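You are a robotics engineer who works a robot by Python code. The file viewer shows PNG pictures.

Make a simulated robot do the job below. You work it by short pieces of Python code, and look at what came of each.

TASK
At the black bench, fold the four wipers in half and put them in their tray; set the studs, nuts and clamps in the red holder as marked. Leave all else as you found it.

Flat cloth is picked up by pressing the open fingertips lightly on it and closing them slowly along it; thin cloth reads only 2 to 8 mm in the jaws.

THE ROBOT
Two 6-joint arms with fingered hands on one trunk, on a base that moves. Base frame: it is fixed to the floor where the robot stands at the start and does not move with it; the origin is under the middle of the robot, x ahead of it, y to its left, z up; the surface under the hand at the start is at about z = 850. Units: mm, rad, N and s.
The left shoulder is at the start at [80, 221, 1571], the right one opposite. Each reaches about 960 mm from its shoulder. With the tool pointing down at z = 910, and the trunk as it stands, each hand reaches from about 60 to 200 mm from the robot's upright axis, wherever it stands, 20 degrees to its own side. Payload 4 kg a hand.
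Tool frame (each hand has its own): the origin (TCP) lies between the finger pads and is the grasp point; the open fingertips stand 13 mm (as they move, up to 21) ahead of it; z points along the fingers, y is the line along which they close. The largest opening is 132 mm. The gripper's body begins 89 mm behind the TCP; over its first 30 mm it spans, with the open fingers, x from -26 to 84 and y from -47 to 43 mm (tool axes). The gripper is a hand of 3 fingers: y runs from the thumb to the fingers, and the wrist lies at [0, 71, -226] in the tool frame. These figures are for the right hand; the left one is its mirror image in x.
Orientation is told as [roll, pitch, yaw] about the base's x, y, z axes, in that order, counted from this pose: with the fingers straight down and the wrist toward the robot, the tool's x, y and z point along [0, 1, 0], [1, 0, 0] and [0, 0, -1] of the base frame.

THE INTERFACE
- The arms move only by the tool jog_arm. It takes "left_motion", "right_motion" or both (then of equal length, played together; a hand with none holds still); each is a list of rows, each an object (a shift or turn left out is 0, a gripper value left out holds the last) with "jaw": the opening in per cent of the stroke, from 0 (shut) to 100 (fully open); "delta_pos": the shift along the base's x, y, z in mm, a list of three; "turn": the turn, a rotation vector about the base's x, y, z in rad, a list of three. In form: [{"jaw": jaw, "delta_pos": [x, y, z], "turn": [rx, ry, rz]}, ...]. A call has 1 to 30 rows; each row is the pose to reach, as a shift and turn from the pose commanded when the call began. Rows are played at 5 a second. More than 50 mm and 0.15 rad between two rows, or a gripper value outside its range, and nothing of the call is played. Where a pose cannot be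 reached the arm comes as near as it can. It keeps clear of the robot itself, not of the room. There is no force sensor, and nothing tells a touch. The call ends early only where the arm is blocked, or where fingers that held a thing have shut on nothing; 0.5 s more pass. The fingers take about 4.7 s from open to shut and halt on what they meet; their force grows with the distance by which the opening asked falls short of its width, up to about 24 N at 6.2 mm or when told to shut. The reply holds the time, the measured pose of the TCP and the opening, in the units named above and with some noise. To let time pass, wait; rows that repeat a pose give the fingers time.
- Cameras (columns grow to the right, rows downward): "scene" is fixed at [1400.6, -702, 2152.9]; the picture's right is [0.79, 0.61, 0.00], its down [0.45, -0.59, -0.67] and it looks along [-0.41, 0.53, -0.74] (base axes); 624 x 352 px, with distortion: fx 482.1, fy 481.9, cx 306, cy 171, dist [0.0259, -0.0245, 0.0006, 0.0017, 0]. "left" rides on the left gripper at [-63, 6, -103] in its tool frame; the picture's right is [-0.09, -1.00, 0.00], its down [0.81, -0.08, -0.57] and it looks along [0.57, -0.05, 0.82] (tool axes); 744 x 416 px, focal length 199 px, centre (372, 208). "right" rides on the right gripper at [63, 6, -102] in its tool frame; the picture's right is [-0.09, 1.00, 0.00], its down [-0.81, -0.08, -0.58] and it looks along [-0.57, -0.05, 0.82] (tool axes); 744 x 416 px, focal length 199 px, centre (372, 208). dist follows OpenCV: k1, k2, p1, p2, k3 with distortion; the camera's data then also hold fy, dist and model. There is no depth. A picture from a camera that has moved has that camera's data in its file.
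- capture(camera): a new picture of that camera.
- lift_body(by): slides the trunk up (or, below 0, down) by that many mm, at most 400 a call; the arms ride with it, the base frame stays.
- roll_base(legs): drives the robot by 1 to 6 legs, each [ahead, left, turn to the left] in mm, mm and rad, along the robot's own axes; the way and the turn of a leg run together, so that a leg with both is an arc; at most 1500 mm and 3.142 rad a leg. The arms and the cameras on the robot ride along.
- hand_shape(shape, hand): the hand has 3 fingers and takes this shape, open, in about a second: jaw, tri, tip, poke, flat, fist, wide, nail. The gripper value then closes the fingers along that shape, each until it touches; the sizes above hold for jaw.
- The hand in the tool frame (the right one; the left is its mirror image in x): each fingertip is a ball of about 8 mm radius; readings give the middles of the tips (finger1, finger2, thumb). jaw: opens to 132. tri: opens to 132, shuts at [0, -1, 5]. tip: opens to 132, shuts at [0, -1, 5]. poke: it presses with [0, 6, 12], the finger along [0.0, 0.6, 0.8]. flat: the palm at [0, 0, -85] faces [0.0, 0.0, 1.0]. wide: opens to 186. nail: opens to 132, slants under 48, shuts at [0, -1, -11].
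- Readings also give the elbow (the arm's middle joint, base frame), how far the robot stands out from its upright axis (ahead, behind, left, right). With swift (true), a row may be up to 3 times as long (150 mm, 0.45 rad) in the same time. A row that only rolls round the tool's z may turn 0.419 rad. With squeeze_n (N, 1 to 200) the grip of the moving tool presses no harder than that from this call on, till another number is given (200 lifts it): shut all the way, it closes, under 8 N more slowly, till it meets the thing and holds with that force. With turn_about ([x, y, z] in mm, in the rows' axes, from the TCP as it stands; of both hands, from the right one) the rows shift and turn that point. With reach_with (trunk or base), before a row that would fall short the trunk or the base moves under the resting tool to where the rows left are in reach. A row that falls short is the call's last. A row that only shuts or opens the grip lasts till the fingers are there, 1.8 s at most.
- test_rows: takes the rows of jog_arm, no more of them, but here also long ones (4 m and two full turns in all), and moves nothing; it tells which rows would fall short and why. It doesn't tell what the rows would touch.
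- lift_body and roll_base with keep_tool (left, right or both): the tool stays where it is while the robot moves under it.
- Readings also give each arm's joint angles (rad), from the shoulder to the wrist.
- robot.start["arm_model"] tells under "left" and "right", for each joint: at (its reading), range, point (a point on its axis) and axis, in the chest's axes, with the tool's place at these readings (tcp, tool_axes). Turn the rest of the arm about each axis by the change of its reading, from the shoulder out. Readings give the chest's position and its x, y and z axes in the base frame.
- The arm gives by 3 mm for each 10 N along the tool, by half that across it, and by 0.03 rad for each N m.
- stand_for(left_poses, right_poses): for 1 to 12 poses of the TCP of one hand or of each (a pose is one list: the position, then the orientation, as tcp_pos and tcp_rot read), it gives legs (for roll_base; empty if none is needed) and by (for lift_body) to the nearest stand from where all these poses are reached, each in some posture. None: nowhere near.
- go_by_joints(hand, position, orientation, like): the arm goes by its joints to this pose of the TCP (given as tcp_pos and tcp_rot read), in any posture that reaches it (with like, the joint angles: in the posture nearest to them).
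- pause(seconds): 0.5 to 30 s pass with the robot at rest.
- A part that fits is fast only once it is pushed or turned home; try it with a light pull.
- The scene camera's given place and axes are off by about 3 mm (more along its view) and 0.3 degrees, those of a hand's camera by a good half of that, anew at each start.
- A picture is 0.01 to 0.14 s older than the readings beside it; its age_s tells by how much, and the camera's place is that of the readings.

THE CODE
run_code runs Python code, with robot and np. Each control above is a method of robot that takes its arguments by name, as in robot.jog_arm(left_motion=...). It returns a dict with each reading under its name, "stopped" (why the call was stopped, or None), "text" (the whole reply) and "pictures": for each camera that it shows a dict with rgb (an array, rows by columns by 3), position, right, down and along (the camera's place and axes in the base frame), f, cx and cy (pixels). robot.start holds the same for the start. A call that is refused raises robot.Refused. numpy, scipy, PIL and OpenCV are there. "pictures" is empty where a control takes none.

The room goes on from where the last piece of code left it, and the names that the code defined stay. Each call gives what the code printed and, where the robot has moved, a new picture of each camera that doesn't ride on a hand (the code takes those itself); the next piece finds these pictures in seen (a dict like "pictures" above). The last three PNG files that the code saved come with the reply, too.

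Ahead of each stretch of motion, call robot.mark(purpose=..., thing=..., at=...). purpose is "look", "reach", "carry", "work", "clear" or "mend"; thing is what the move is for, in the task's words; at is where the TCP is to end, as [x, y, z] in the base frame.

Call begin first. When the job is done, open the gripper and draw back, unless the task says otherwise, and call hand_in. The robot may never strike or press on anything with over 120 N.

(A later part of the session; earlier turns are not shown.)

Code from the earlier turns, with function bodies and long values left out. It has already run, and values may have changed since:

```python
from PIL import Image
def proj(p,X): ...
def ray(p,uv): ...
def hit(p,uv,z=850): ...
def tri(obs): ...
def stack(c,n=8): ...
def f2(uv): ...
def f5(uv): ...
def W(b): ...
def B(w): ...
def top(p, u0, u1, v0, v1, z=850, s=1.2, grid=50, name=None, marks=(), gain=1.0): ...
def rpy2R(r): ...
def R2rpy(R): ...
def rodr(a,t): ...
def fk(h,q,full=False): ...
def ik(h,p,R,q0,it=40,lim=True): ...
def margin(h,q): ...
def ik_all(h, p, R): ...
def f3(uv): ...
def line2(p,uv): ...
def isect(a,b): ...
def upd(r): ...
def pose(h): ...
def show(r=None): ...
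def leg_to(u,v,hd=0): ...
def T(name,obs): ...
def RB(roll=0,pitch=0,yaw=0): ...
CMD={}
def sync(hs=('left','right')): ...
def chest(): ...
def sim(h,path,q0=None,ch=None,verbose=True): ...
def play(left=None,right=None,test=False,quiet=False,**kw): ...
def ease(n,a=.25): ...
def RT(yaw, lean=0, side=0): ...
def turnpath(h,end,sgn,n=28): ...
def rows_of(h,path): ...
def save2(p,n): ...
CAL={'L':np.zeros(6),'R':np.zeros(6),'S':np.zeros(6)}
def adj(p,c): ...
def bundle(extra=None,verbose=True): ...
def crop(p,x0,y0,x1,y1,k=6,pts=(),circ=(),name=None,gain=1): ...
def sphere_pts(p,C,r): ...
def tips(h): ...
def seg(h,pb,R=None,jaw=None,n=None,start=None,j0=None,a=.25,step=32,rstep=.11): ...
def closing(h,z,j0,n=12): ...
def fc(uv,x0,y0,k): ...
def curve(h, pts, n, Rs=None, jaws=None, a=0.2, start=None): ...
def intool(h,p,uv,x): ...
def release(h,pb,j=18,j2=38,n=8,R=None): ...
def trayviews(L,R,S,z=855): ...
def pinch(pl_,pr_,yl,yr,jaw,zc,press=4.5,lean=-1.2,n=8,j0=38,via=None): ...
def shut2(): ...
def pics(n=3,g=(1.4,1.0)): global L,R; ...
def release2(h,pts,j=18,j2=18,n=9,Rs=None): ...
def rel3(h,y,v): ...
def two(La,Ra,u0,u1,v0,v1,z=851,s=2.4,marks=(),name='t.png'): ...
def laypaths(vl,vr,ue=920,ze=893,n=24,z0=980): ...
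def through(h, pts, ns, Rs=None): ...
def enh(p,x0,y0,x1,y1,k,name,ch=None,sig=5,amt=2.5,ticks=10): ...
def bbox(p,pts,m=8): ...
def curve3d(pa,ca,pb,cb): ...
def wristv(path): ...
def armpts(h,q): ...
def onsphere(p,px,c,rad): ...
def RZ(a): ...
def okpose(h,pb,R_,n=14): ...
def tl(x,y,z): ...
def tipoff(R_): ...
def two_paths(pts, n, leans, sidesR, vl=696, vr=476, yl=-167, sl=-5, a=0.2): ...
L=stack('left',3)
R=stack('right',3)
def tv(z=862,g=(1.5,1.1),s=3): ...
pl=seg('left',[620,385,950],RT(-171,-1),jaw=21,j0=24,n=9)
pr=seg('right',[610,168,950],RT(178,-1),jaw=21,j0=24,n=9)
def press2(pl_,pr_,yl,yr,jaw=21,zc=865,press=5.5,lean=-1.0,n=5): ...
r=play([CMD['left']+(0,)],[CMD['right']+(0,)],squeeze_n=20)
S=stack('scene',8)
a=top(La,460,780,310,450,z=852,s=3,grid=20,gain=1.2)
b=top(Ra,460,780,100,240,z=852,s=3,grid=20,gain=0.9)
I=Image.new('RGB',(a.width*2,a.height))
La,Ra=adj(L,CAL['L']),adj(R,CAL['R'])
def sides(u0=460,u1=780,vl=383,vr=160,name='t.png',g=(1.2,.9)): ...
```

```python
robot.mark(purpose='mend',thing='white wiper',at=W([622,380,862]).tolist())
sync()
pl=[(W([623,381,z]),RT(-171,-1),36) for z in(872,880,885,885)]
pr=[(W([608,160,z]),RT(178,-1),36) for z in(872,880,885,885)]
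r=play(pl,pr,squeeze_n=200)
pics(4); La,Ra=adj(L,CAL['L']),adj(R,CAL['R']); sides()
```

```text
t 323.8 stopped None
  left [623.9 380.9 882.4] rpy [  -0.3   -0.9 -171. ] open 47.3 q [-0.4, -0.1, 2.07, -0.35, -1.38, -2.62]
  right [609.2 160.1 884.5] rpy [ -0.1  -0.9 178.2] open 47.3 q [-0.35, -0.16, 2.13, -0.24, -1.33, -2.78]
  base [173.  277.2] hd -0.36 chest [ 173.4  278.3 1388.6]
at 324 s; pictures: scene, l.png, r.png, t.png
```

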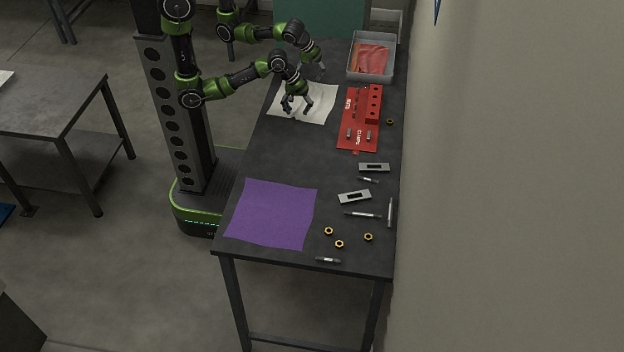

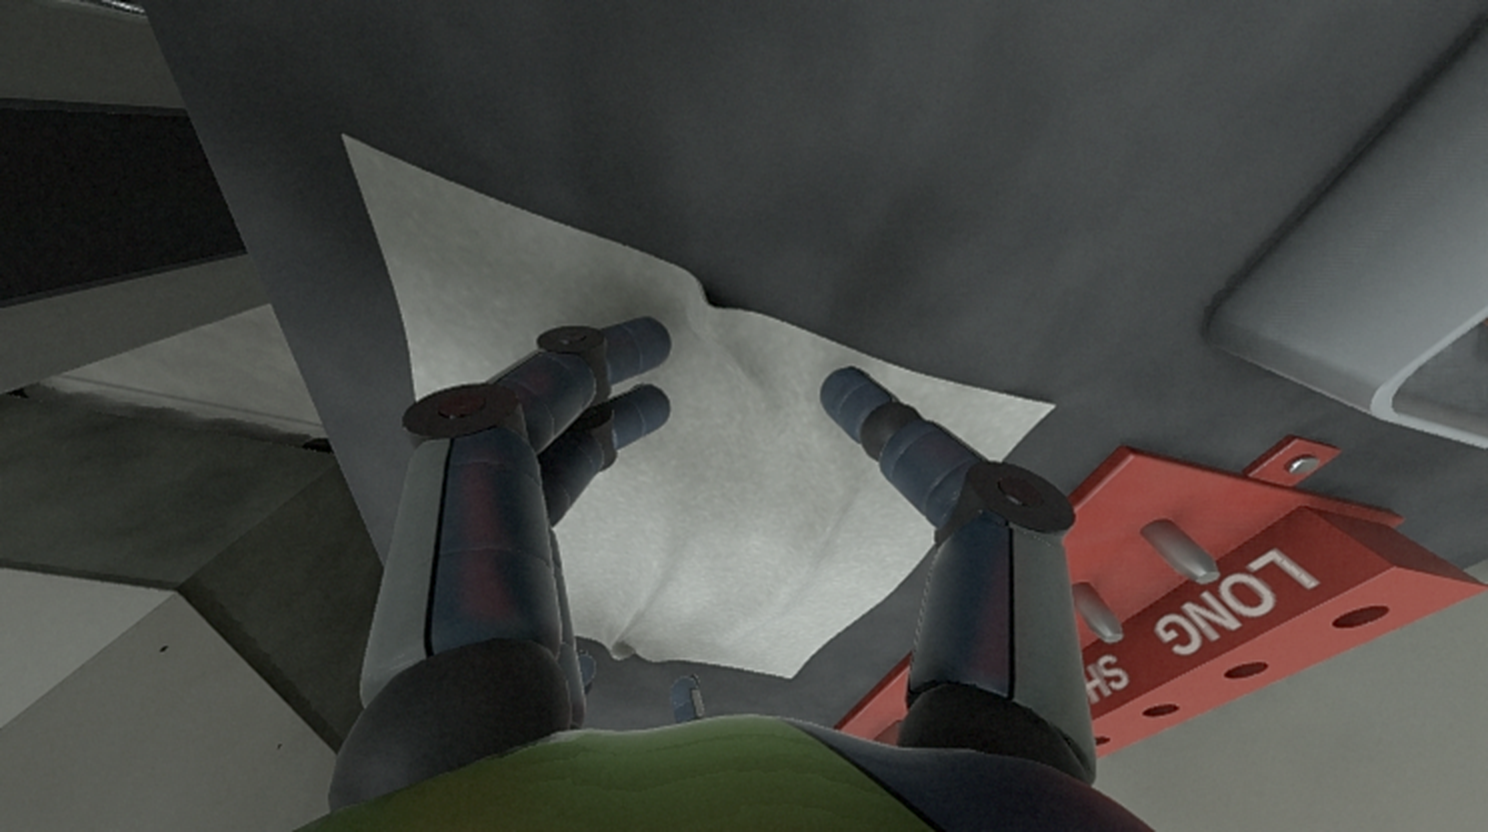

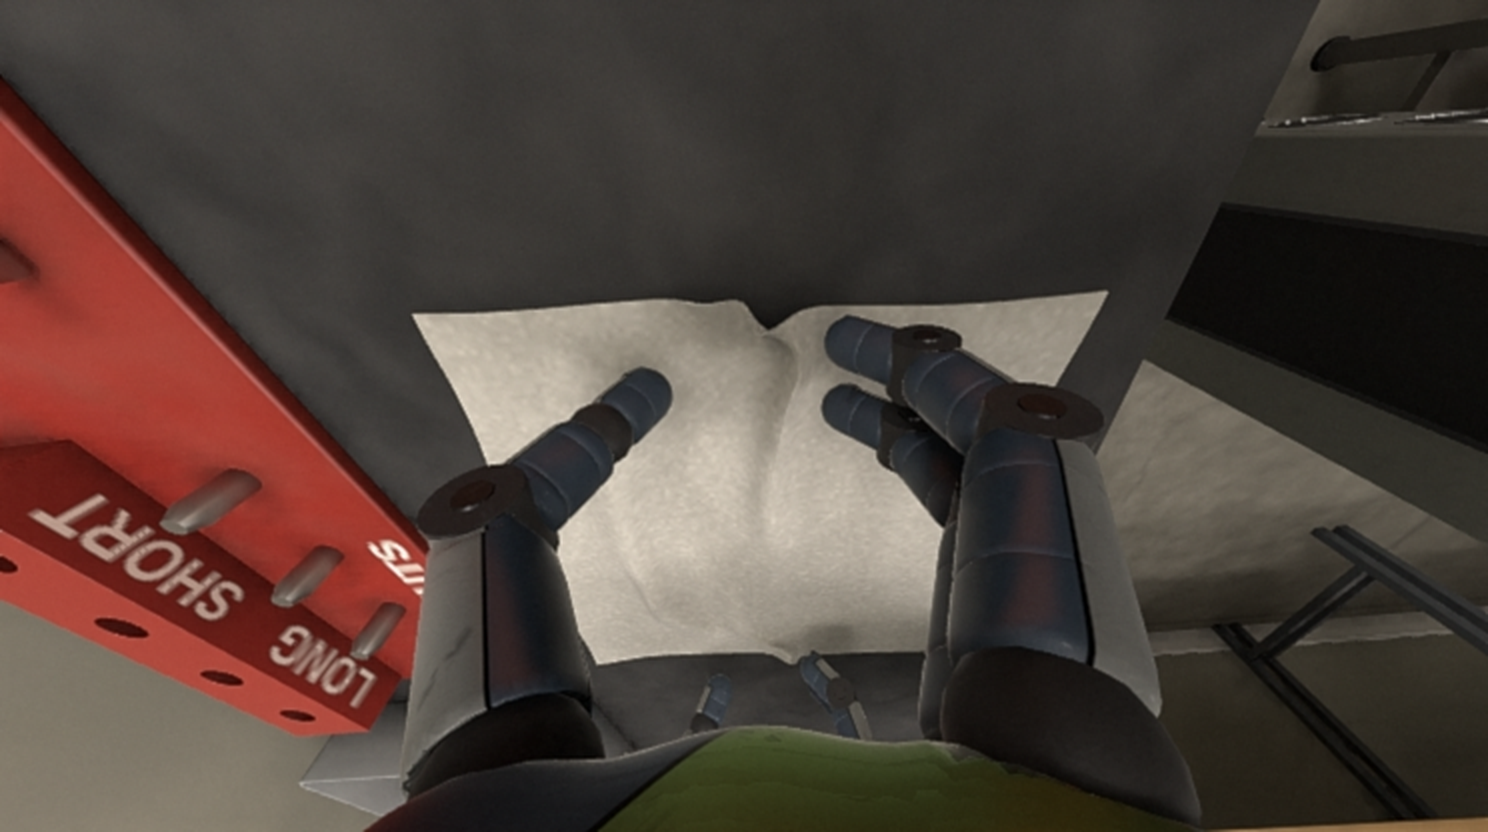

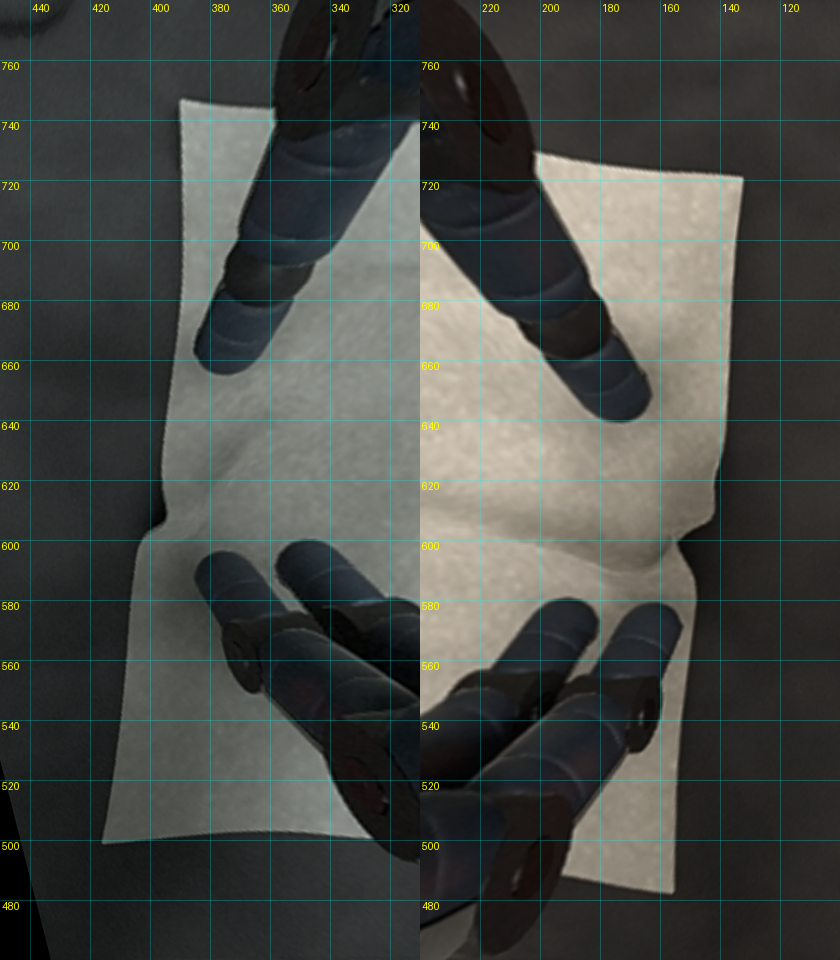

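```python
sync()
ps=[]
for h,p,y in(('left',[623,377],-171),('right',[602.5,163],178)):
    ps.append([(W([p[0],p[1],z]),RT(y,-1.0),36) for z in(874,866,862,860.3)])
r=play(*ps); print(r['left_fingertips'],r['right_fingertips'])
r=play([CMD['left']+(0,)],[CMD['right']+(0,)]); print(r['left_fingertips'],r['right_fingertips'])
pics(1)
```

```text
t 324.9 stopped None
  left [623.  376.9 865.1] rpy [  -0.3   -0.3 -170.9] open 47.3 q [-0.42, -0.11, 2.02, -0.37, -1.32, -2.59]
  right [602.1 163.  864.2] rpy [ -0.1  -0.6 177.6] open 47.6 q [-0.36, -0.19, 2.09, -0.26, -1.27, -2.74]
  base [173.  277.2] hd -0.36 chest [ 171.2  278.5 1389.1]
[[-11.4, 32.0, 5.1], [12.8, 31.6, 4.6], [0.4, -32.5, 4.4]] [[12.2, 31.9, 4.9], [-12.1, 30.8, 4.0], [-0.1, -33.1, 4.0]]
t 326.7 stopped None
  left [622.  376.3 861.9] rpy [  -0.3   -0.9 -171. ] open 19.0 q [-0.42, -0.11, 2.02, -0.36, -1.32, -2.59]
  right [601.4 163.2 861.9] rpy [ -0.1  -1.  177.7] open 15.6 q [-0.37, -0.19, 2.09, -0.26, -1.27, -2.74]
  base [173.  277.2] hd -0.36 chest [ 172.   278.3 1388.7]
[[-11.9, 11.7, 1.9], [12.1, 4.4, 0.6], [-0.6, -8.6, -1.6]] [[11.4, 5.6, 1.0], [-11.7, 3.7, 0.6], [0.0, -7.8, -1.7]]
at 327 s; pictures: scene, l.png, r.png
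```

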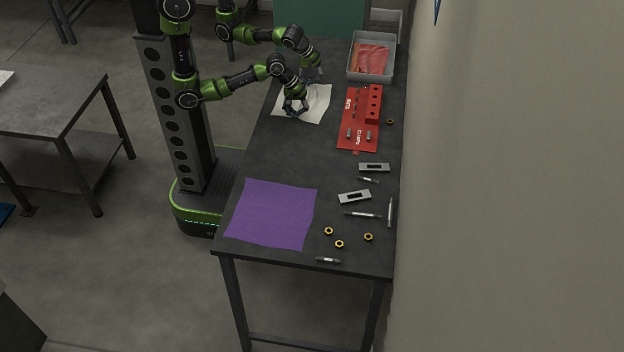

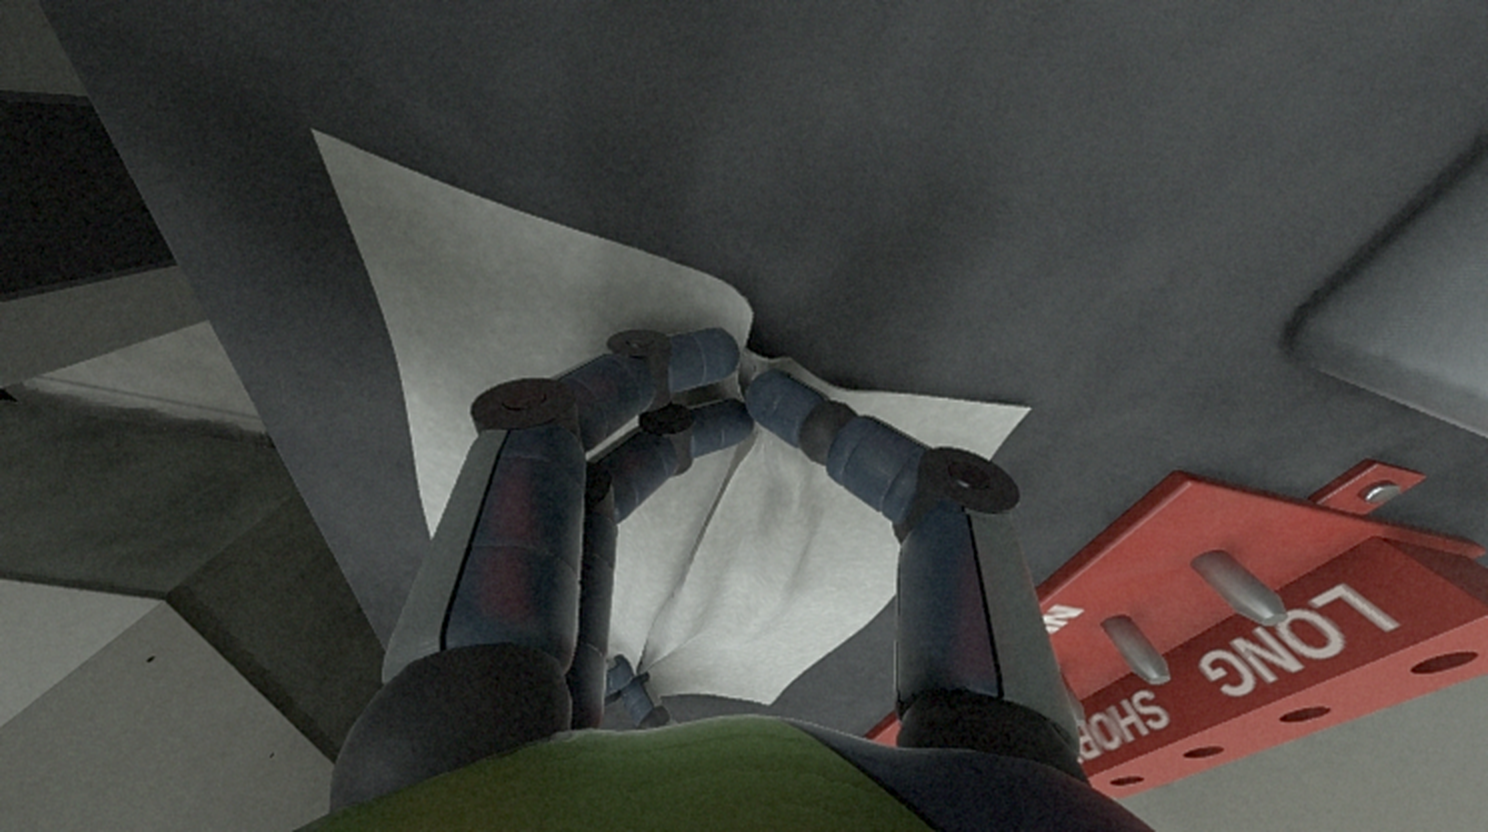

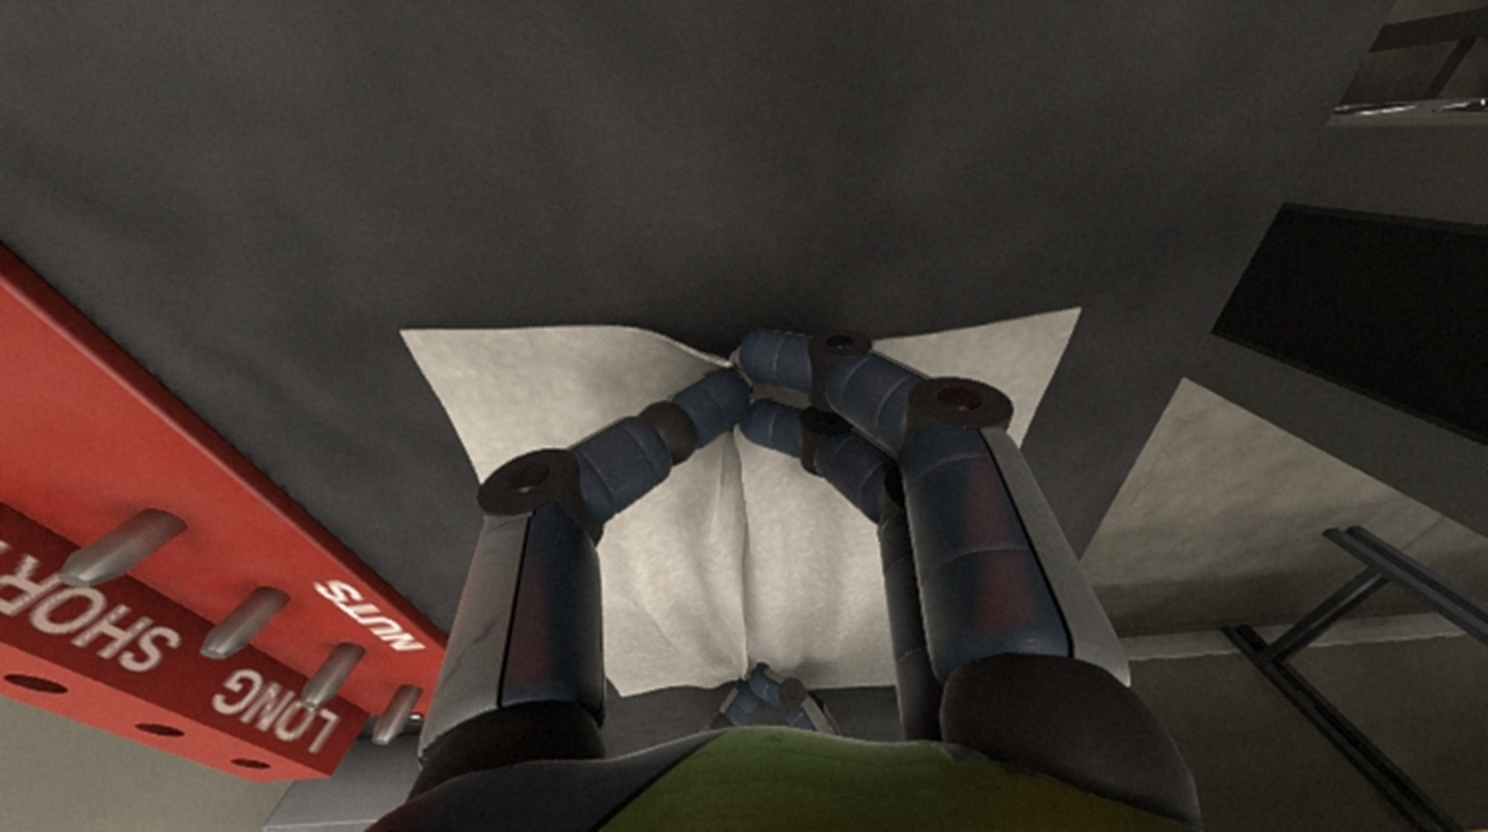

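```python
pics(4); La,Ra=adj(L,CAL['L']),adj(R,CAL['R'])
enh(La,310,130,440,270,6,'l.png',amt=1);enh(Ra,310,130,440,270,6,'r.png',amt=1); sides()
```

```text
at 327 s; pictures: l.png, r.png, t.png
```

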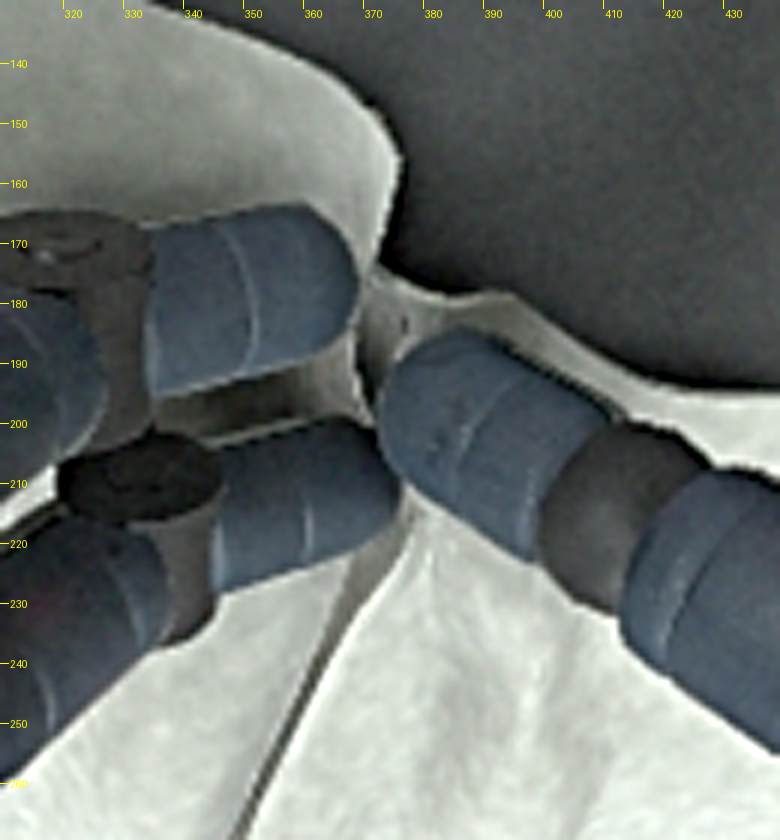

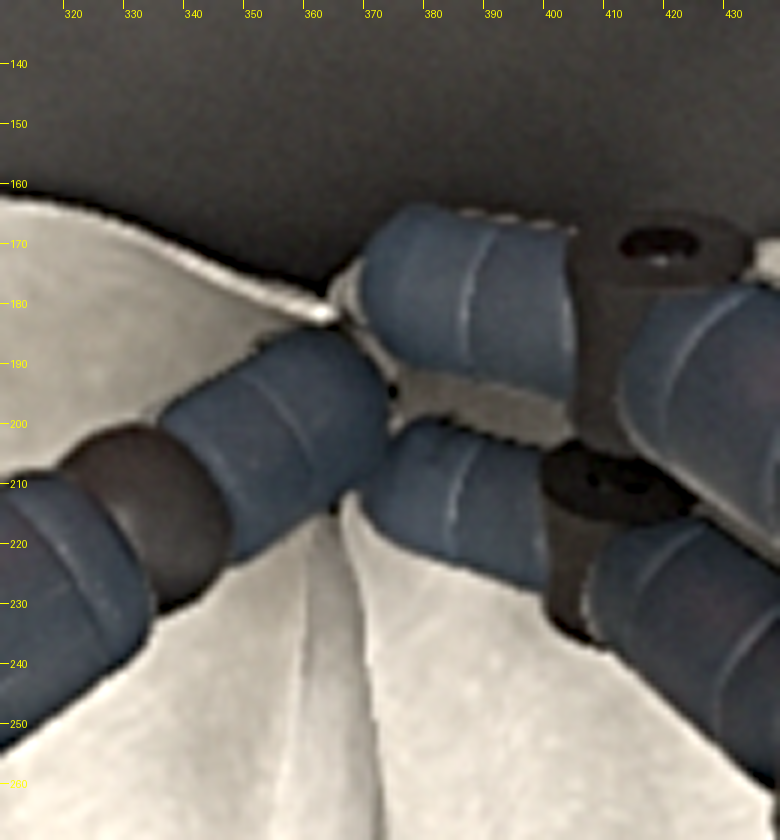

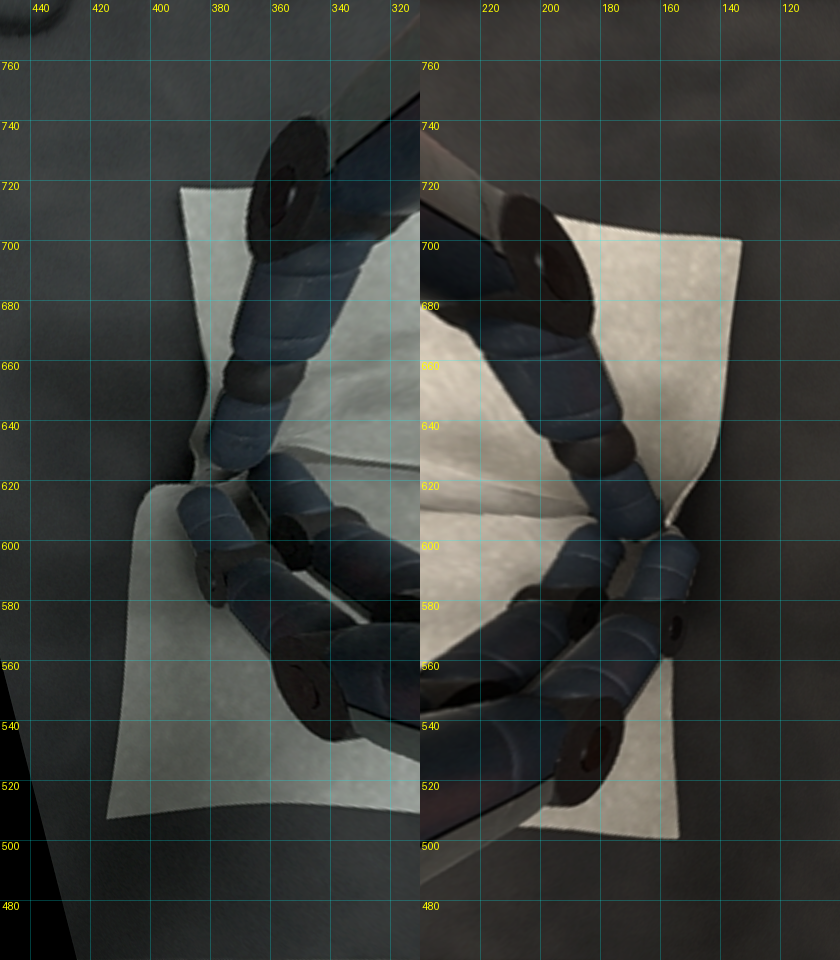

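```python
robot.mark(purpose='work',thing='white wiper',at=W([620,376,1010]).tolist())
pl=curve('left',[[622.5,376,885],[620,375.5,1010]],12,Rs=[RT(-171,-1),RT(-170,0)],a=.35)
pr=curve('right',[[602.5,163.5,885],[606,163.5,1010]],12,Rs=[RT(178,-1),RT(179,0)],a=.35)
r=play(pl,pr); print(r['left_fingertips'],r['right_fingertips'])
pics(1); S=stack('scene',2); Sa=adj(S,CAL['S']); enh(Sa,255,30,355,130,8,'s.png',amt=1)
```

```text
t 329.8 stopped None
  left [ 619.3  375.3 1010.3] rpy [  -0.1   -0.3 -169.9] open 3.1 q [-0.43, 0.06, 2.31, -0.38, -1.76, -2.73]
  right [ 605.4  163.2 1010.3] rpy [  0.2  -0.4 178.8] open 6.8 q [-0.37, 0.01, 2.38, -0.25, -1.73, -2.88]
  base [173.  277.2] hd -0.36 chest [ 173.7  278.3 1388.6]
[[-11.6, 1.5, 1.9], [12.5, -0.1, 2.6], [0.0, -3.7, -0.9]] [[12.0, 4.6, 2.9], [-11.5, 2.4, 3.1], [-0.1, -7.1, 0.6]]
at 331 s; pictures: scene, l.png, r.png, s.png
```

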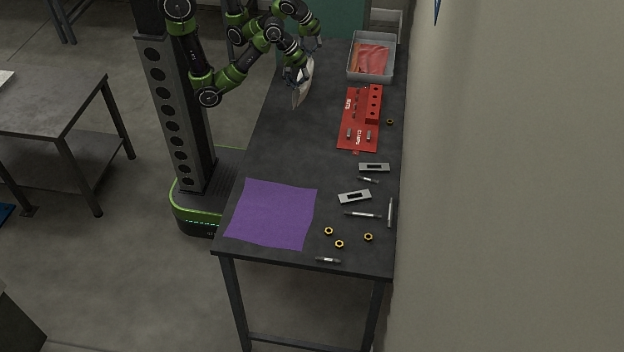

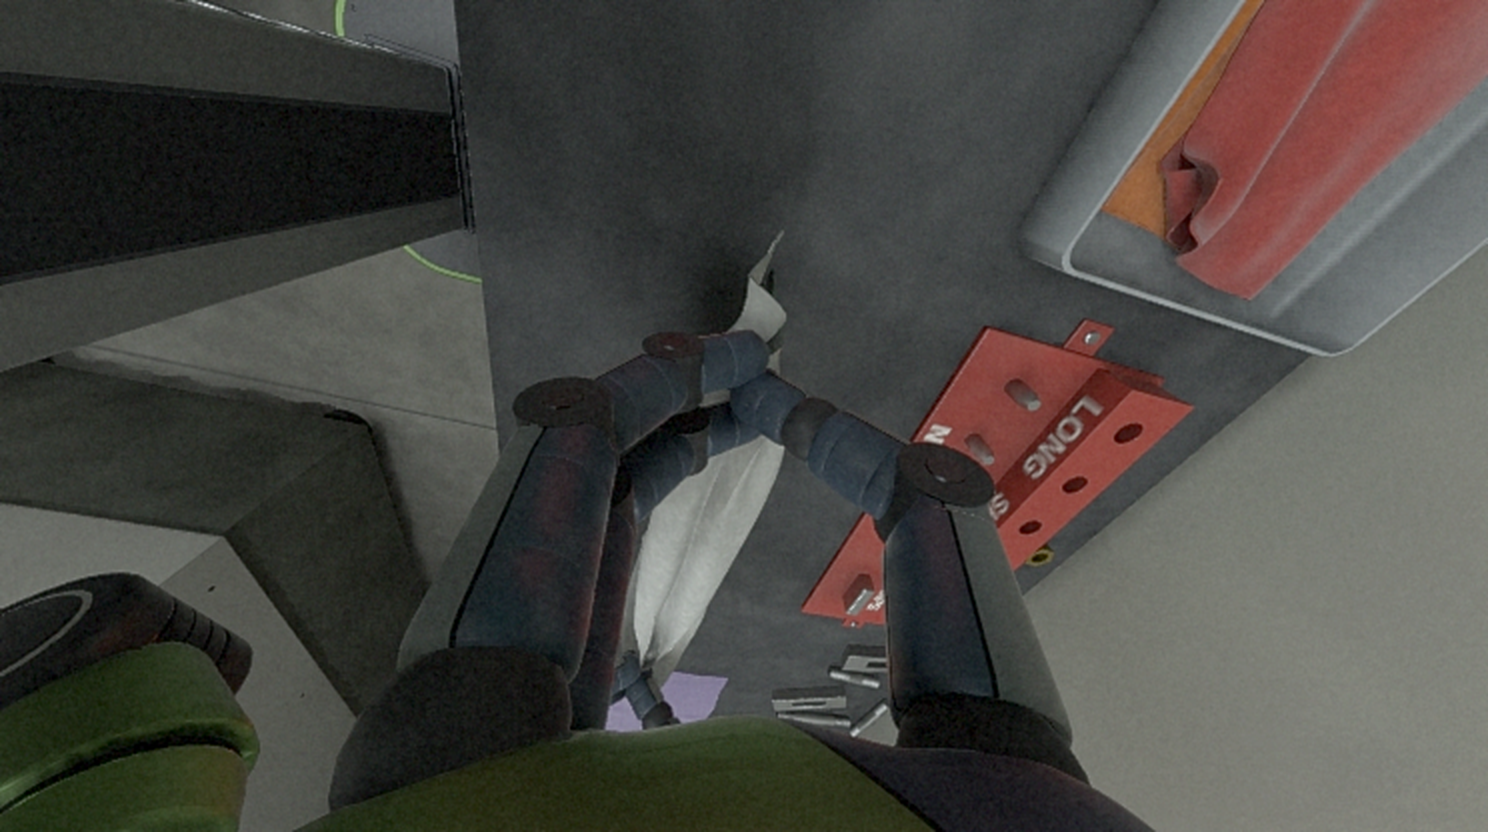

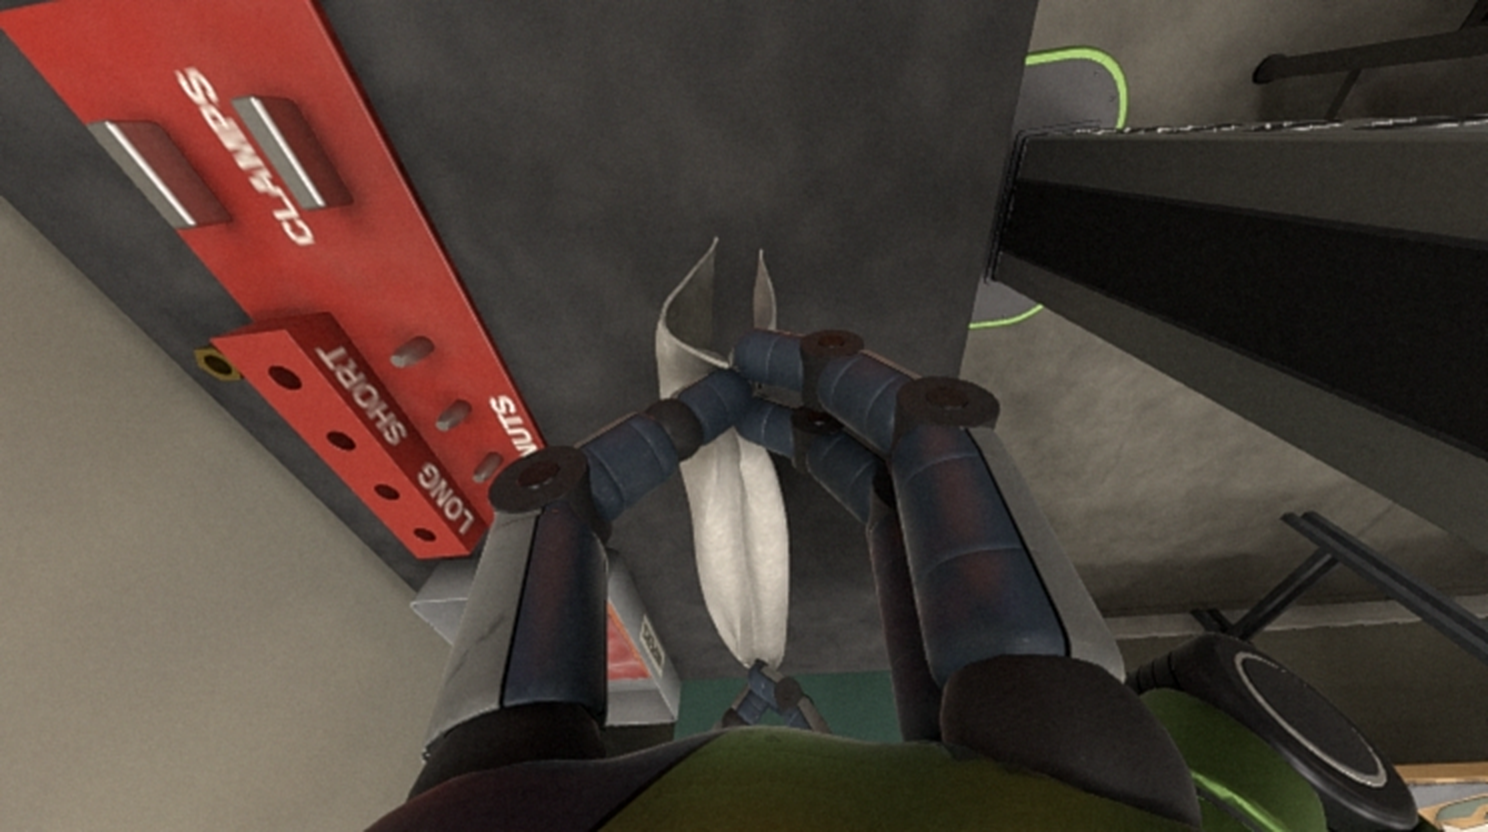

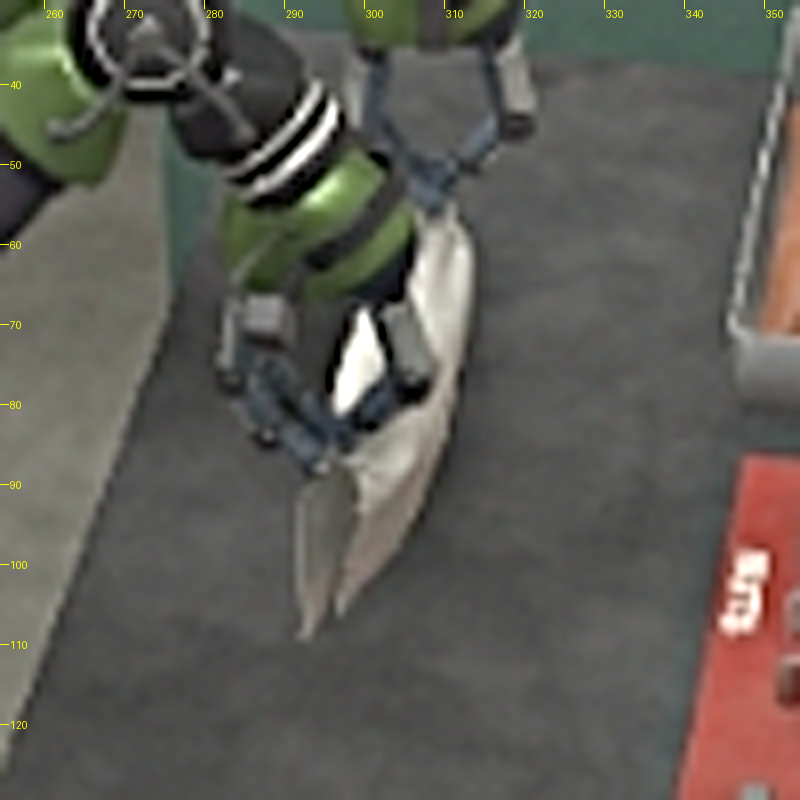

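```python
robot.mark(purpose='carry',thing='white wiper',at=W([922,697,888]).tolist())
dv=B(CMD['left'][0])-B(CMD['right'][0]); print(np.linalg.norm(dv))
r=upd(robot.roll_base(legs=[leg_to(174,497,0)])); sync(); show()
def lay2(vl,vr,ue,ze,n=22,yl=-168):
    out=[]
    for h,v1,y1 in (('left',vl,yl),('right',vr,180)):
        out.append(curve(h,[[695,v1-6,990],[775,v1,974],[832,v1,934],[874,v1,908],[ue,v1,ze]],n,Rs=[RT(y1,l) for l in(0,2,5,8,10)]))
    return out
pl,pr=lay2(697,485,922,888)
d=[np.linalg.norm(a[0]-b[0]) for a,b in zip(pl,pr)]; print(np.round([min(d),max(d)],1))
sim('left',pl);sim('right',pr)
assert max(d)<np.linalg.norm(dv)+1
r=play(pl,pr); print(r['left_fingertips'],r['right_fingertips'])
pics(2); S=stack('scene',4); Sa=adj(S,CAL['S']); enh(Sa,330,10,410,90,10,'s.png',amt=1)
```

```text
212.4617612654098
t 333.5 stopped None
  left [ 618.8  596.4 1010.1] rpy [  -0.1   -0.3 -169.7] open 3.1 q [-0.43, 0.06, 2.31, -0.38, -1.76, -2.73]
  right [ 606.   384.7 1010.3] rpy [  0.1   0.1 179.1] open 6.8 q [-0.37, 0.0, 2.38, -0.25, -1.72, -2.88]
  base [172.4 493.9] hd 0.05 chest [ 173.5  496.9 1388.6]
[212.  214.3]
left err 0.0000 maxstep 0.09 margins [1.47, 1.22, 0.27, 2.5, 0.26, 0.1] end [-0.06, 0.54, 1.18, -0.23, -0.87, -2.79] min|j6| 0.87
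right err 0.0000 maxstep 0.10 margins [1.36, 1.17, 0.21, 2.49, 0.29, 0.13] end [-0.35, 0.65, 0.98, -0.37, -0.83, -2.65] min|j6| 0.83
Traceback (most recent call last):
  File "code138", line 13, in <module>
    assert max(d)<np.linalg.norm(dv)+1
           ^^^^^^^^^^^^^^^^^^^^^^^^^^^
AssertionError
at 334 s; pictures: scene
```

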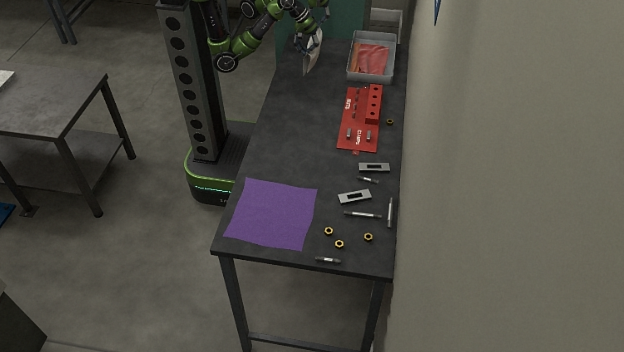

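```python
def both(pts,n,leans,yl=-168,yr=180,shrink=1.0,a=.2):
    pL,RL=CMD['left'];pR,RR=CMD['right']; d0=B(pL)-B(pR); D=np.linalg.norm(d0)-shrink
    mid=curve('left',pts,n,start=((pL+pR)/2,RL),Rs=[RT(yl,l) for l in leans],a=a)
    mr=curve('right',pts,n,start=((pL+pR)/2,RR),Rs=[RT(yr,l) for l in leans],a=a)
    pl=[];pr=[]
    for i,(m,m2) in enumerate(zip(mid,mr)):
        s=min(1,(i+1)/8); d=d0*(1-s)+np.array([0,D,0])*s; d*= (np.linalg.norm(d0)*(1-s)+D*s)/np.linalg.norm(d)
        pl.append((W(B(m[0])+d/2),m[1],None));pr.append((W(B(m[0])-d/2),m2[1],None))
    return pl,pr
pl,pr=both([[690,575,992],[775,591,974],[832,591,934],[874,591,908],[922,591,888]],22,[0,2,5,8,10])
d=[np.linalg.norm(a[0]-b[0]) for a,b in zip(pl,pr)]; print(np.round([min(d),max(d)],1))
sim('left',pl);sim('right',pr)
r=play(pl,pr); print(r['left_fingertips'],r['right_fingertips'])
pics(2); S=stack('scene',4); Sa=adj(S,CAL['S']); enh(Sa,330,10,410,90,10,'s.png',amt=1)
```

```text
[211.1 212. ]
left err 0.0000 maxstep 0.09 margins [1.47, 1.22, 0.27, 2.5, 0.26, 0.1] end [-0.06, 0.54, 1.18, -0.24, -0.87, -2.79] min|j6| 0.87
right err 0.0000 maxstep 0.09 margins [1.39, 1.18, 0.22, 2.49, 0.3, 0.13] end [-0.35, 0.65, 0.98, -0.37, -0.83, -2.65] min|j6| 0.83
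t 338.4 stopped None
  left [922.3 697.7 887.7] rpy [   2.2    9.6 -167.7] open 2.7 q [-0.07, 0.52, 1.22, -0.24, -0.89, -2.79]
  right [921.8 486.8 887.9] rpy [   0.3    9.8 -179.9] open 6.8 q [-0.36, 0.63, 1.03, -0.37, -0.85, -2.66]
  base [172.4 493.8] hd 0.05 chest [ 176.2  498.4 1388.6]
[[-11.6, 1.5, 1.9], [12.5, -0.1, 2.6], [0.0, -3.7, -0.9]] [[12.0, 4.6, 2.9], [-11.5, 2.4, 3.1], [-0.1, -7.1, 0.6]]
at 338 s; pictures: scene, l.png, r.png, s.png
```

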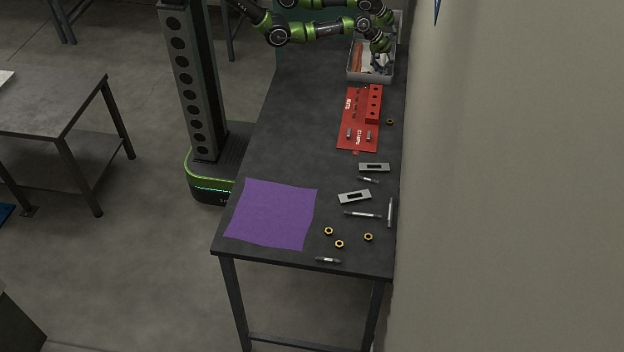

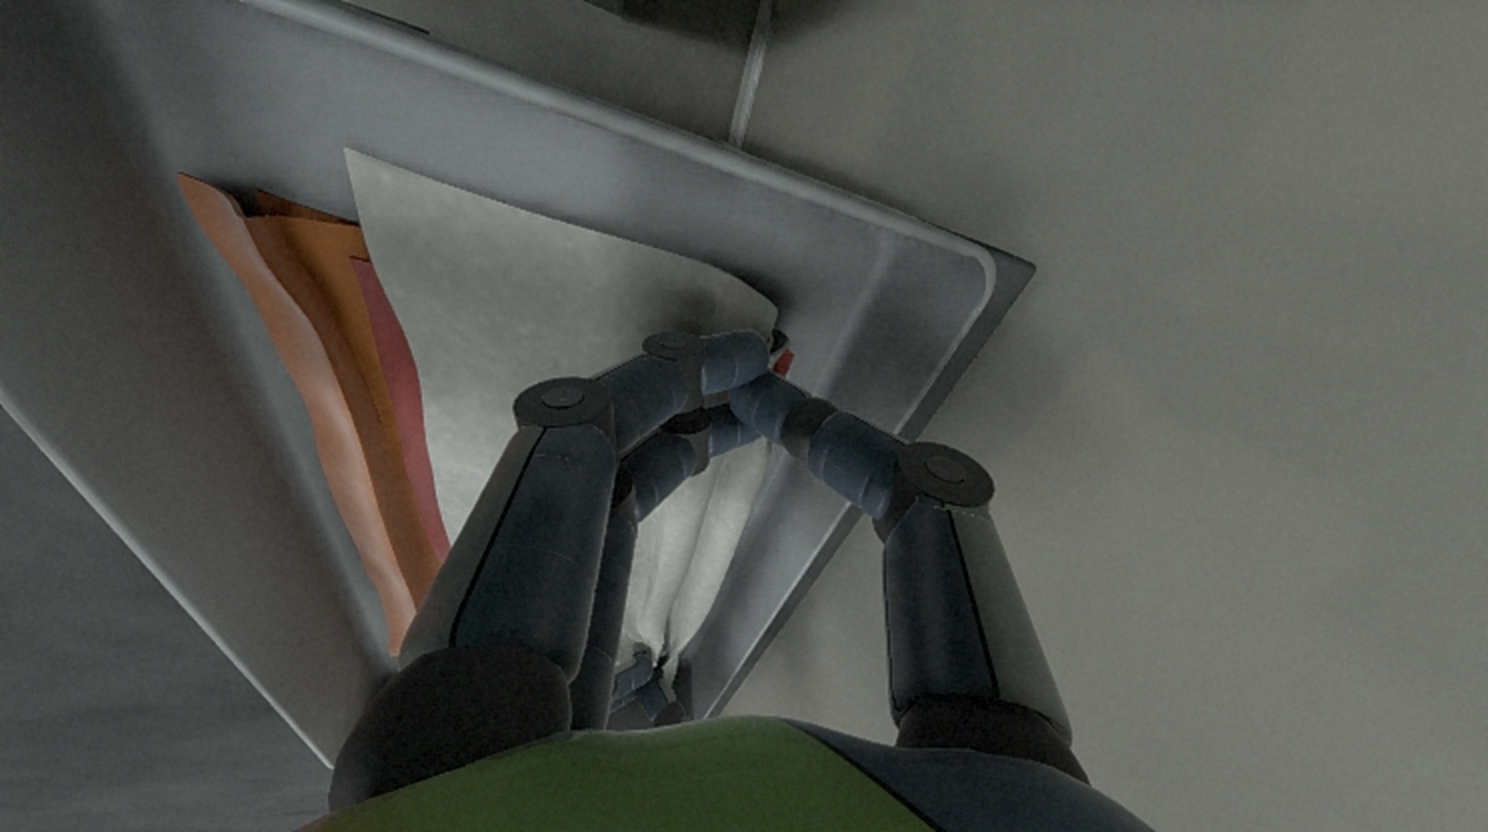

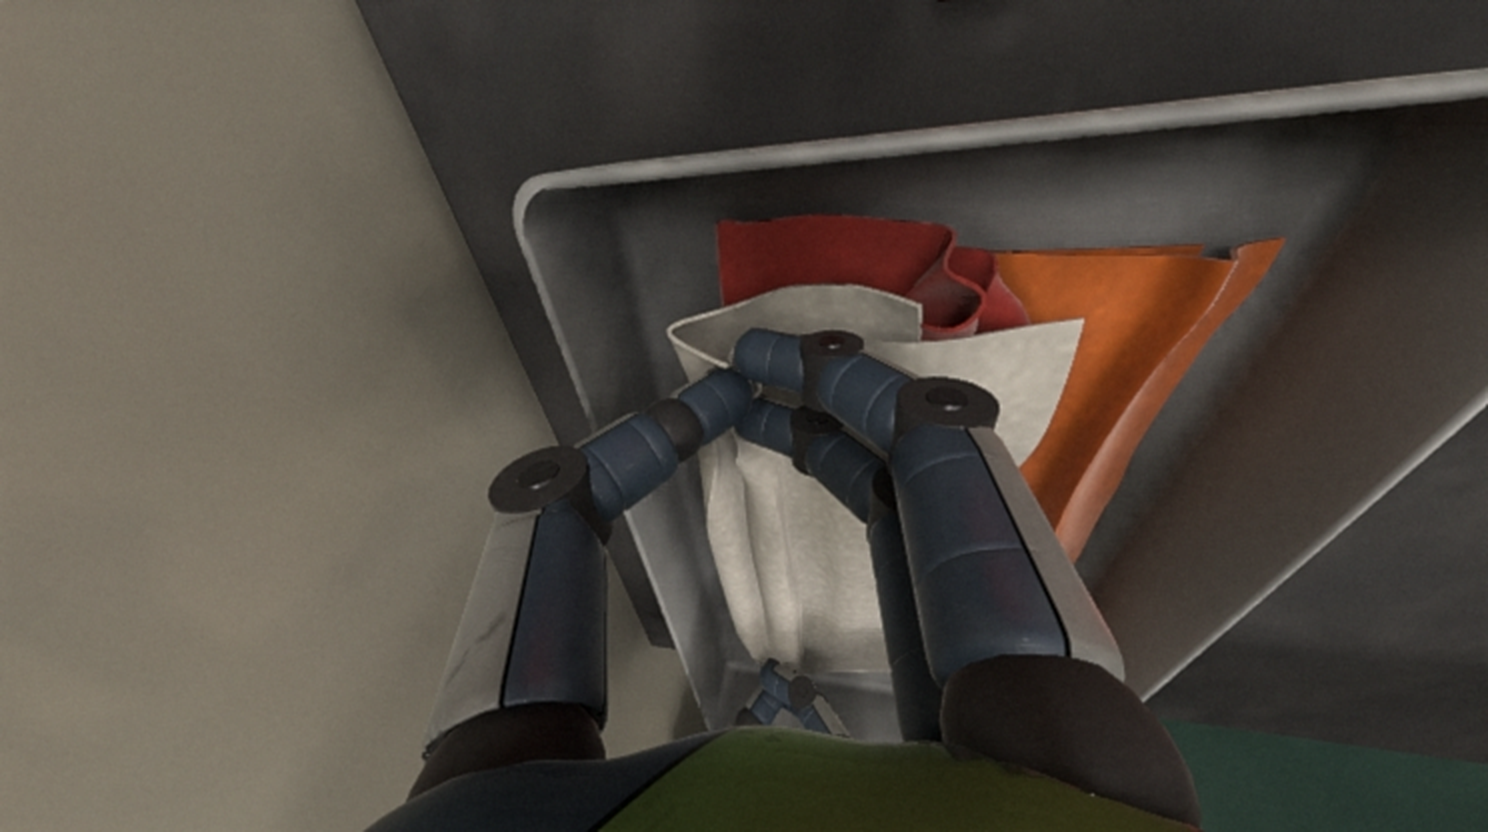

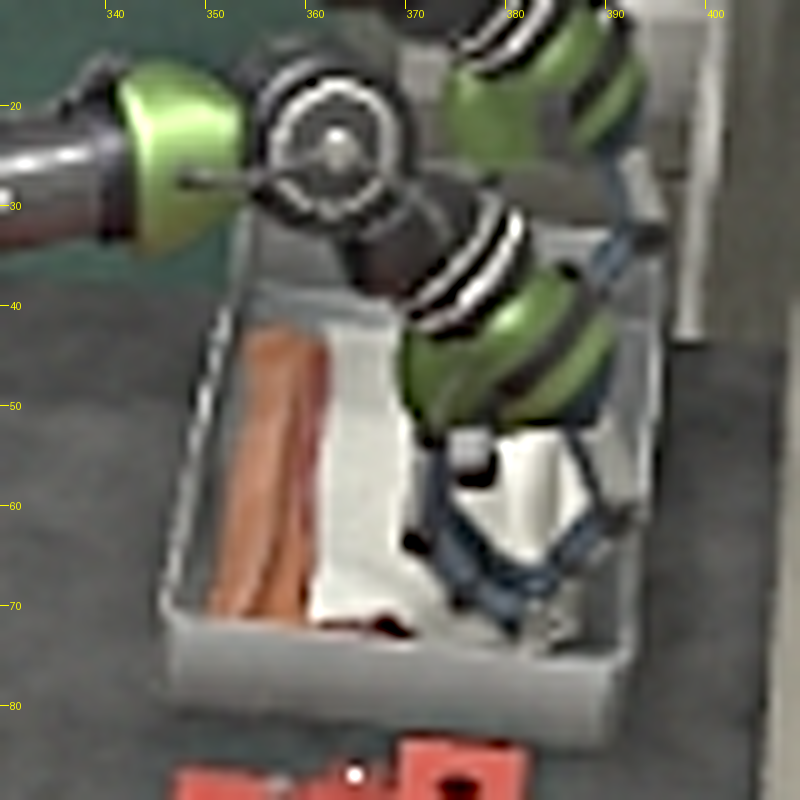

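```python
robot.mark(purpose='mend',thing='white wiper',at=W([808,697,889]).tolist())
pl,pr=both([[925,591,930],[945,591,1000]],9,[10,10],shrink=0)
sim('left',pl);sim('right',pr)
r=play(pl,pr); print(r['left_fingertips'],r['right_fingertips'])
pics(1); S=stack('scene',2); Sa=adj(S,CAL['S']); enh(Sa,330,10,410,90,10,'s.png',amt=1)
```

```text
left err 0.0000 maxstep 0.04 margins [1.8, 1.51, 1.18, 2.63, 0.89, 0.15] end [-0.06, 0.65, 1.31, -0.2, -1.12, -2.85] min|j6| 0.90
right err 0.0000 maxstep 0.04 margins [1.51, 1.41, 0.98, 2.5, 0.95, 0.24] end [-0.34, 0.75, 1.13, -0.3, -1.06, -2.77] min|j6| 0.85
t 340.8 stopped None
  left [945.5 697.2 999.4] rpy [   2.1    9.6 -167.7] open 2.7 q [-0.07, 0.64, 1.33, -0.2, -1.13, -2.85]
  right [ 945.2  486.4 1000. ] rpy [   0.2    9.8 -179.8] open 6.8 q [-0.34, 0.74, 1.16, -0.3, -1.08, -2.77]
  base [172.4 493.8] hd 0.05 chest [ 176.4  498.4 1388.6]
[[-11.6, 1.5, 1.9], [12.5, -0.1, 2.6], [0.0, -3.7, -0.9]] [[12.0, 4.6, 2.9], [-11.5, 2.4, 3.1], [-0.1, -7.1, 0.6]]
at 342 s; pictures: scene, l.png, r.png, s.png
```

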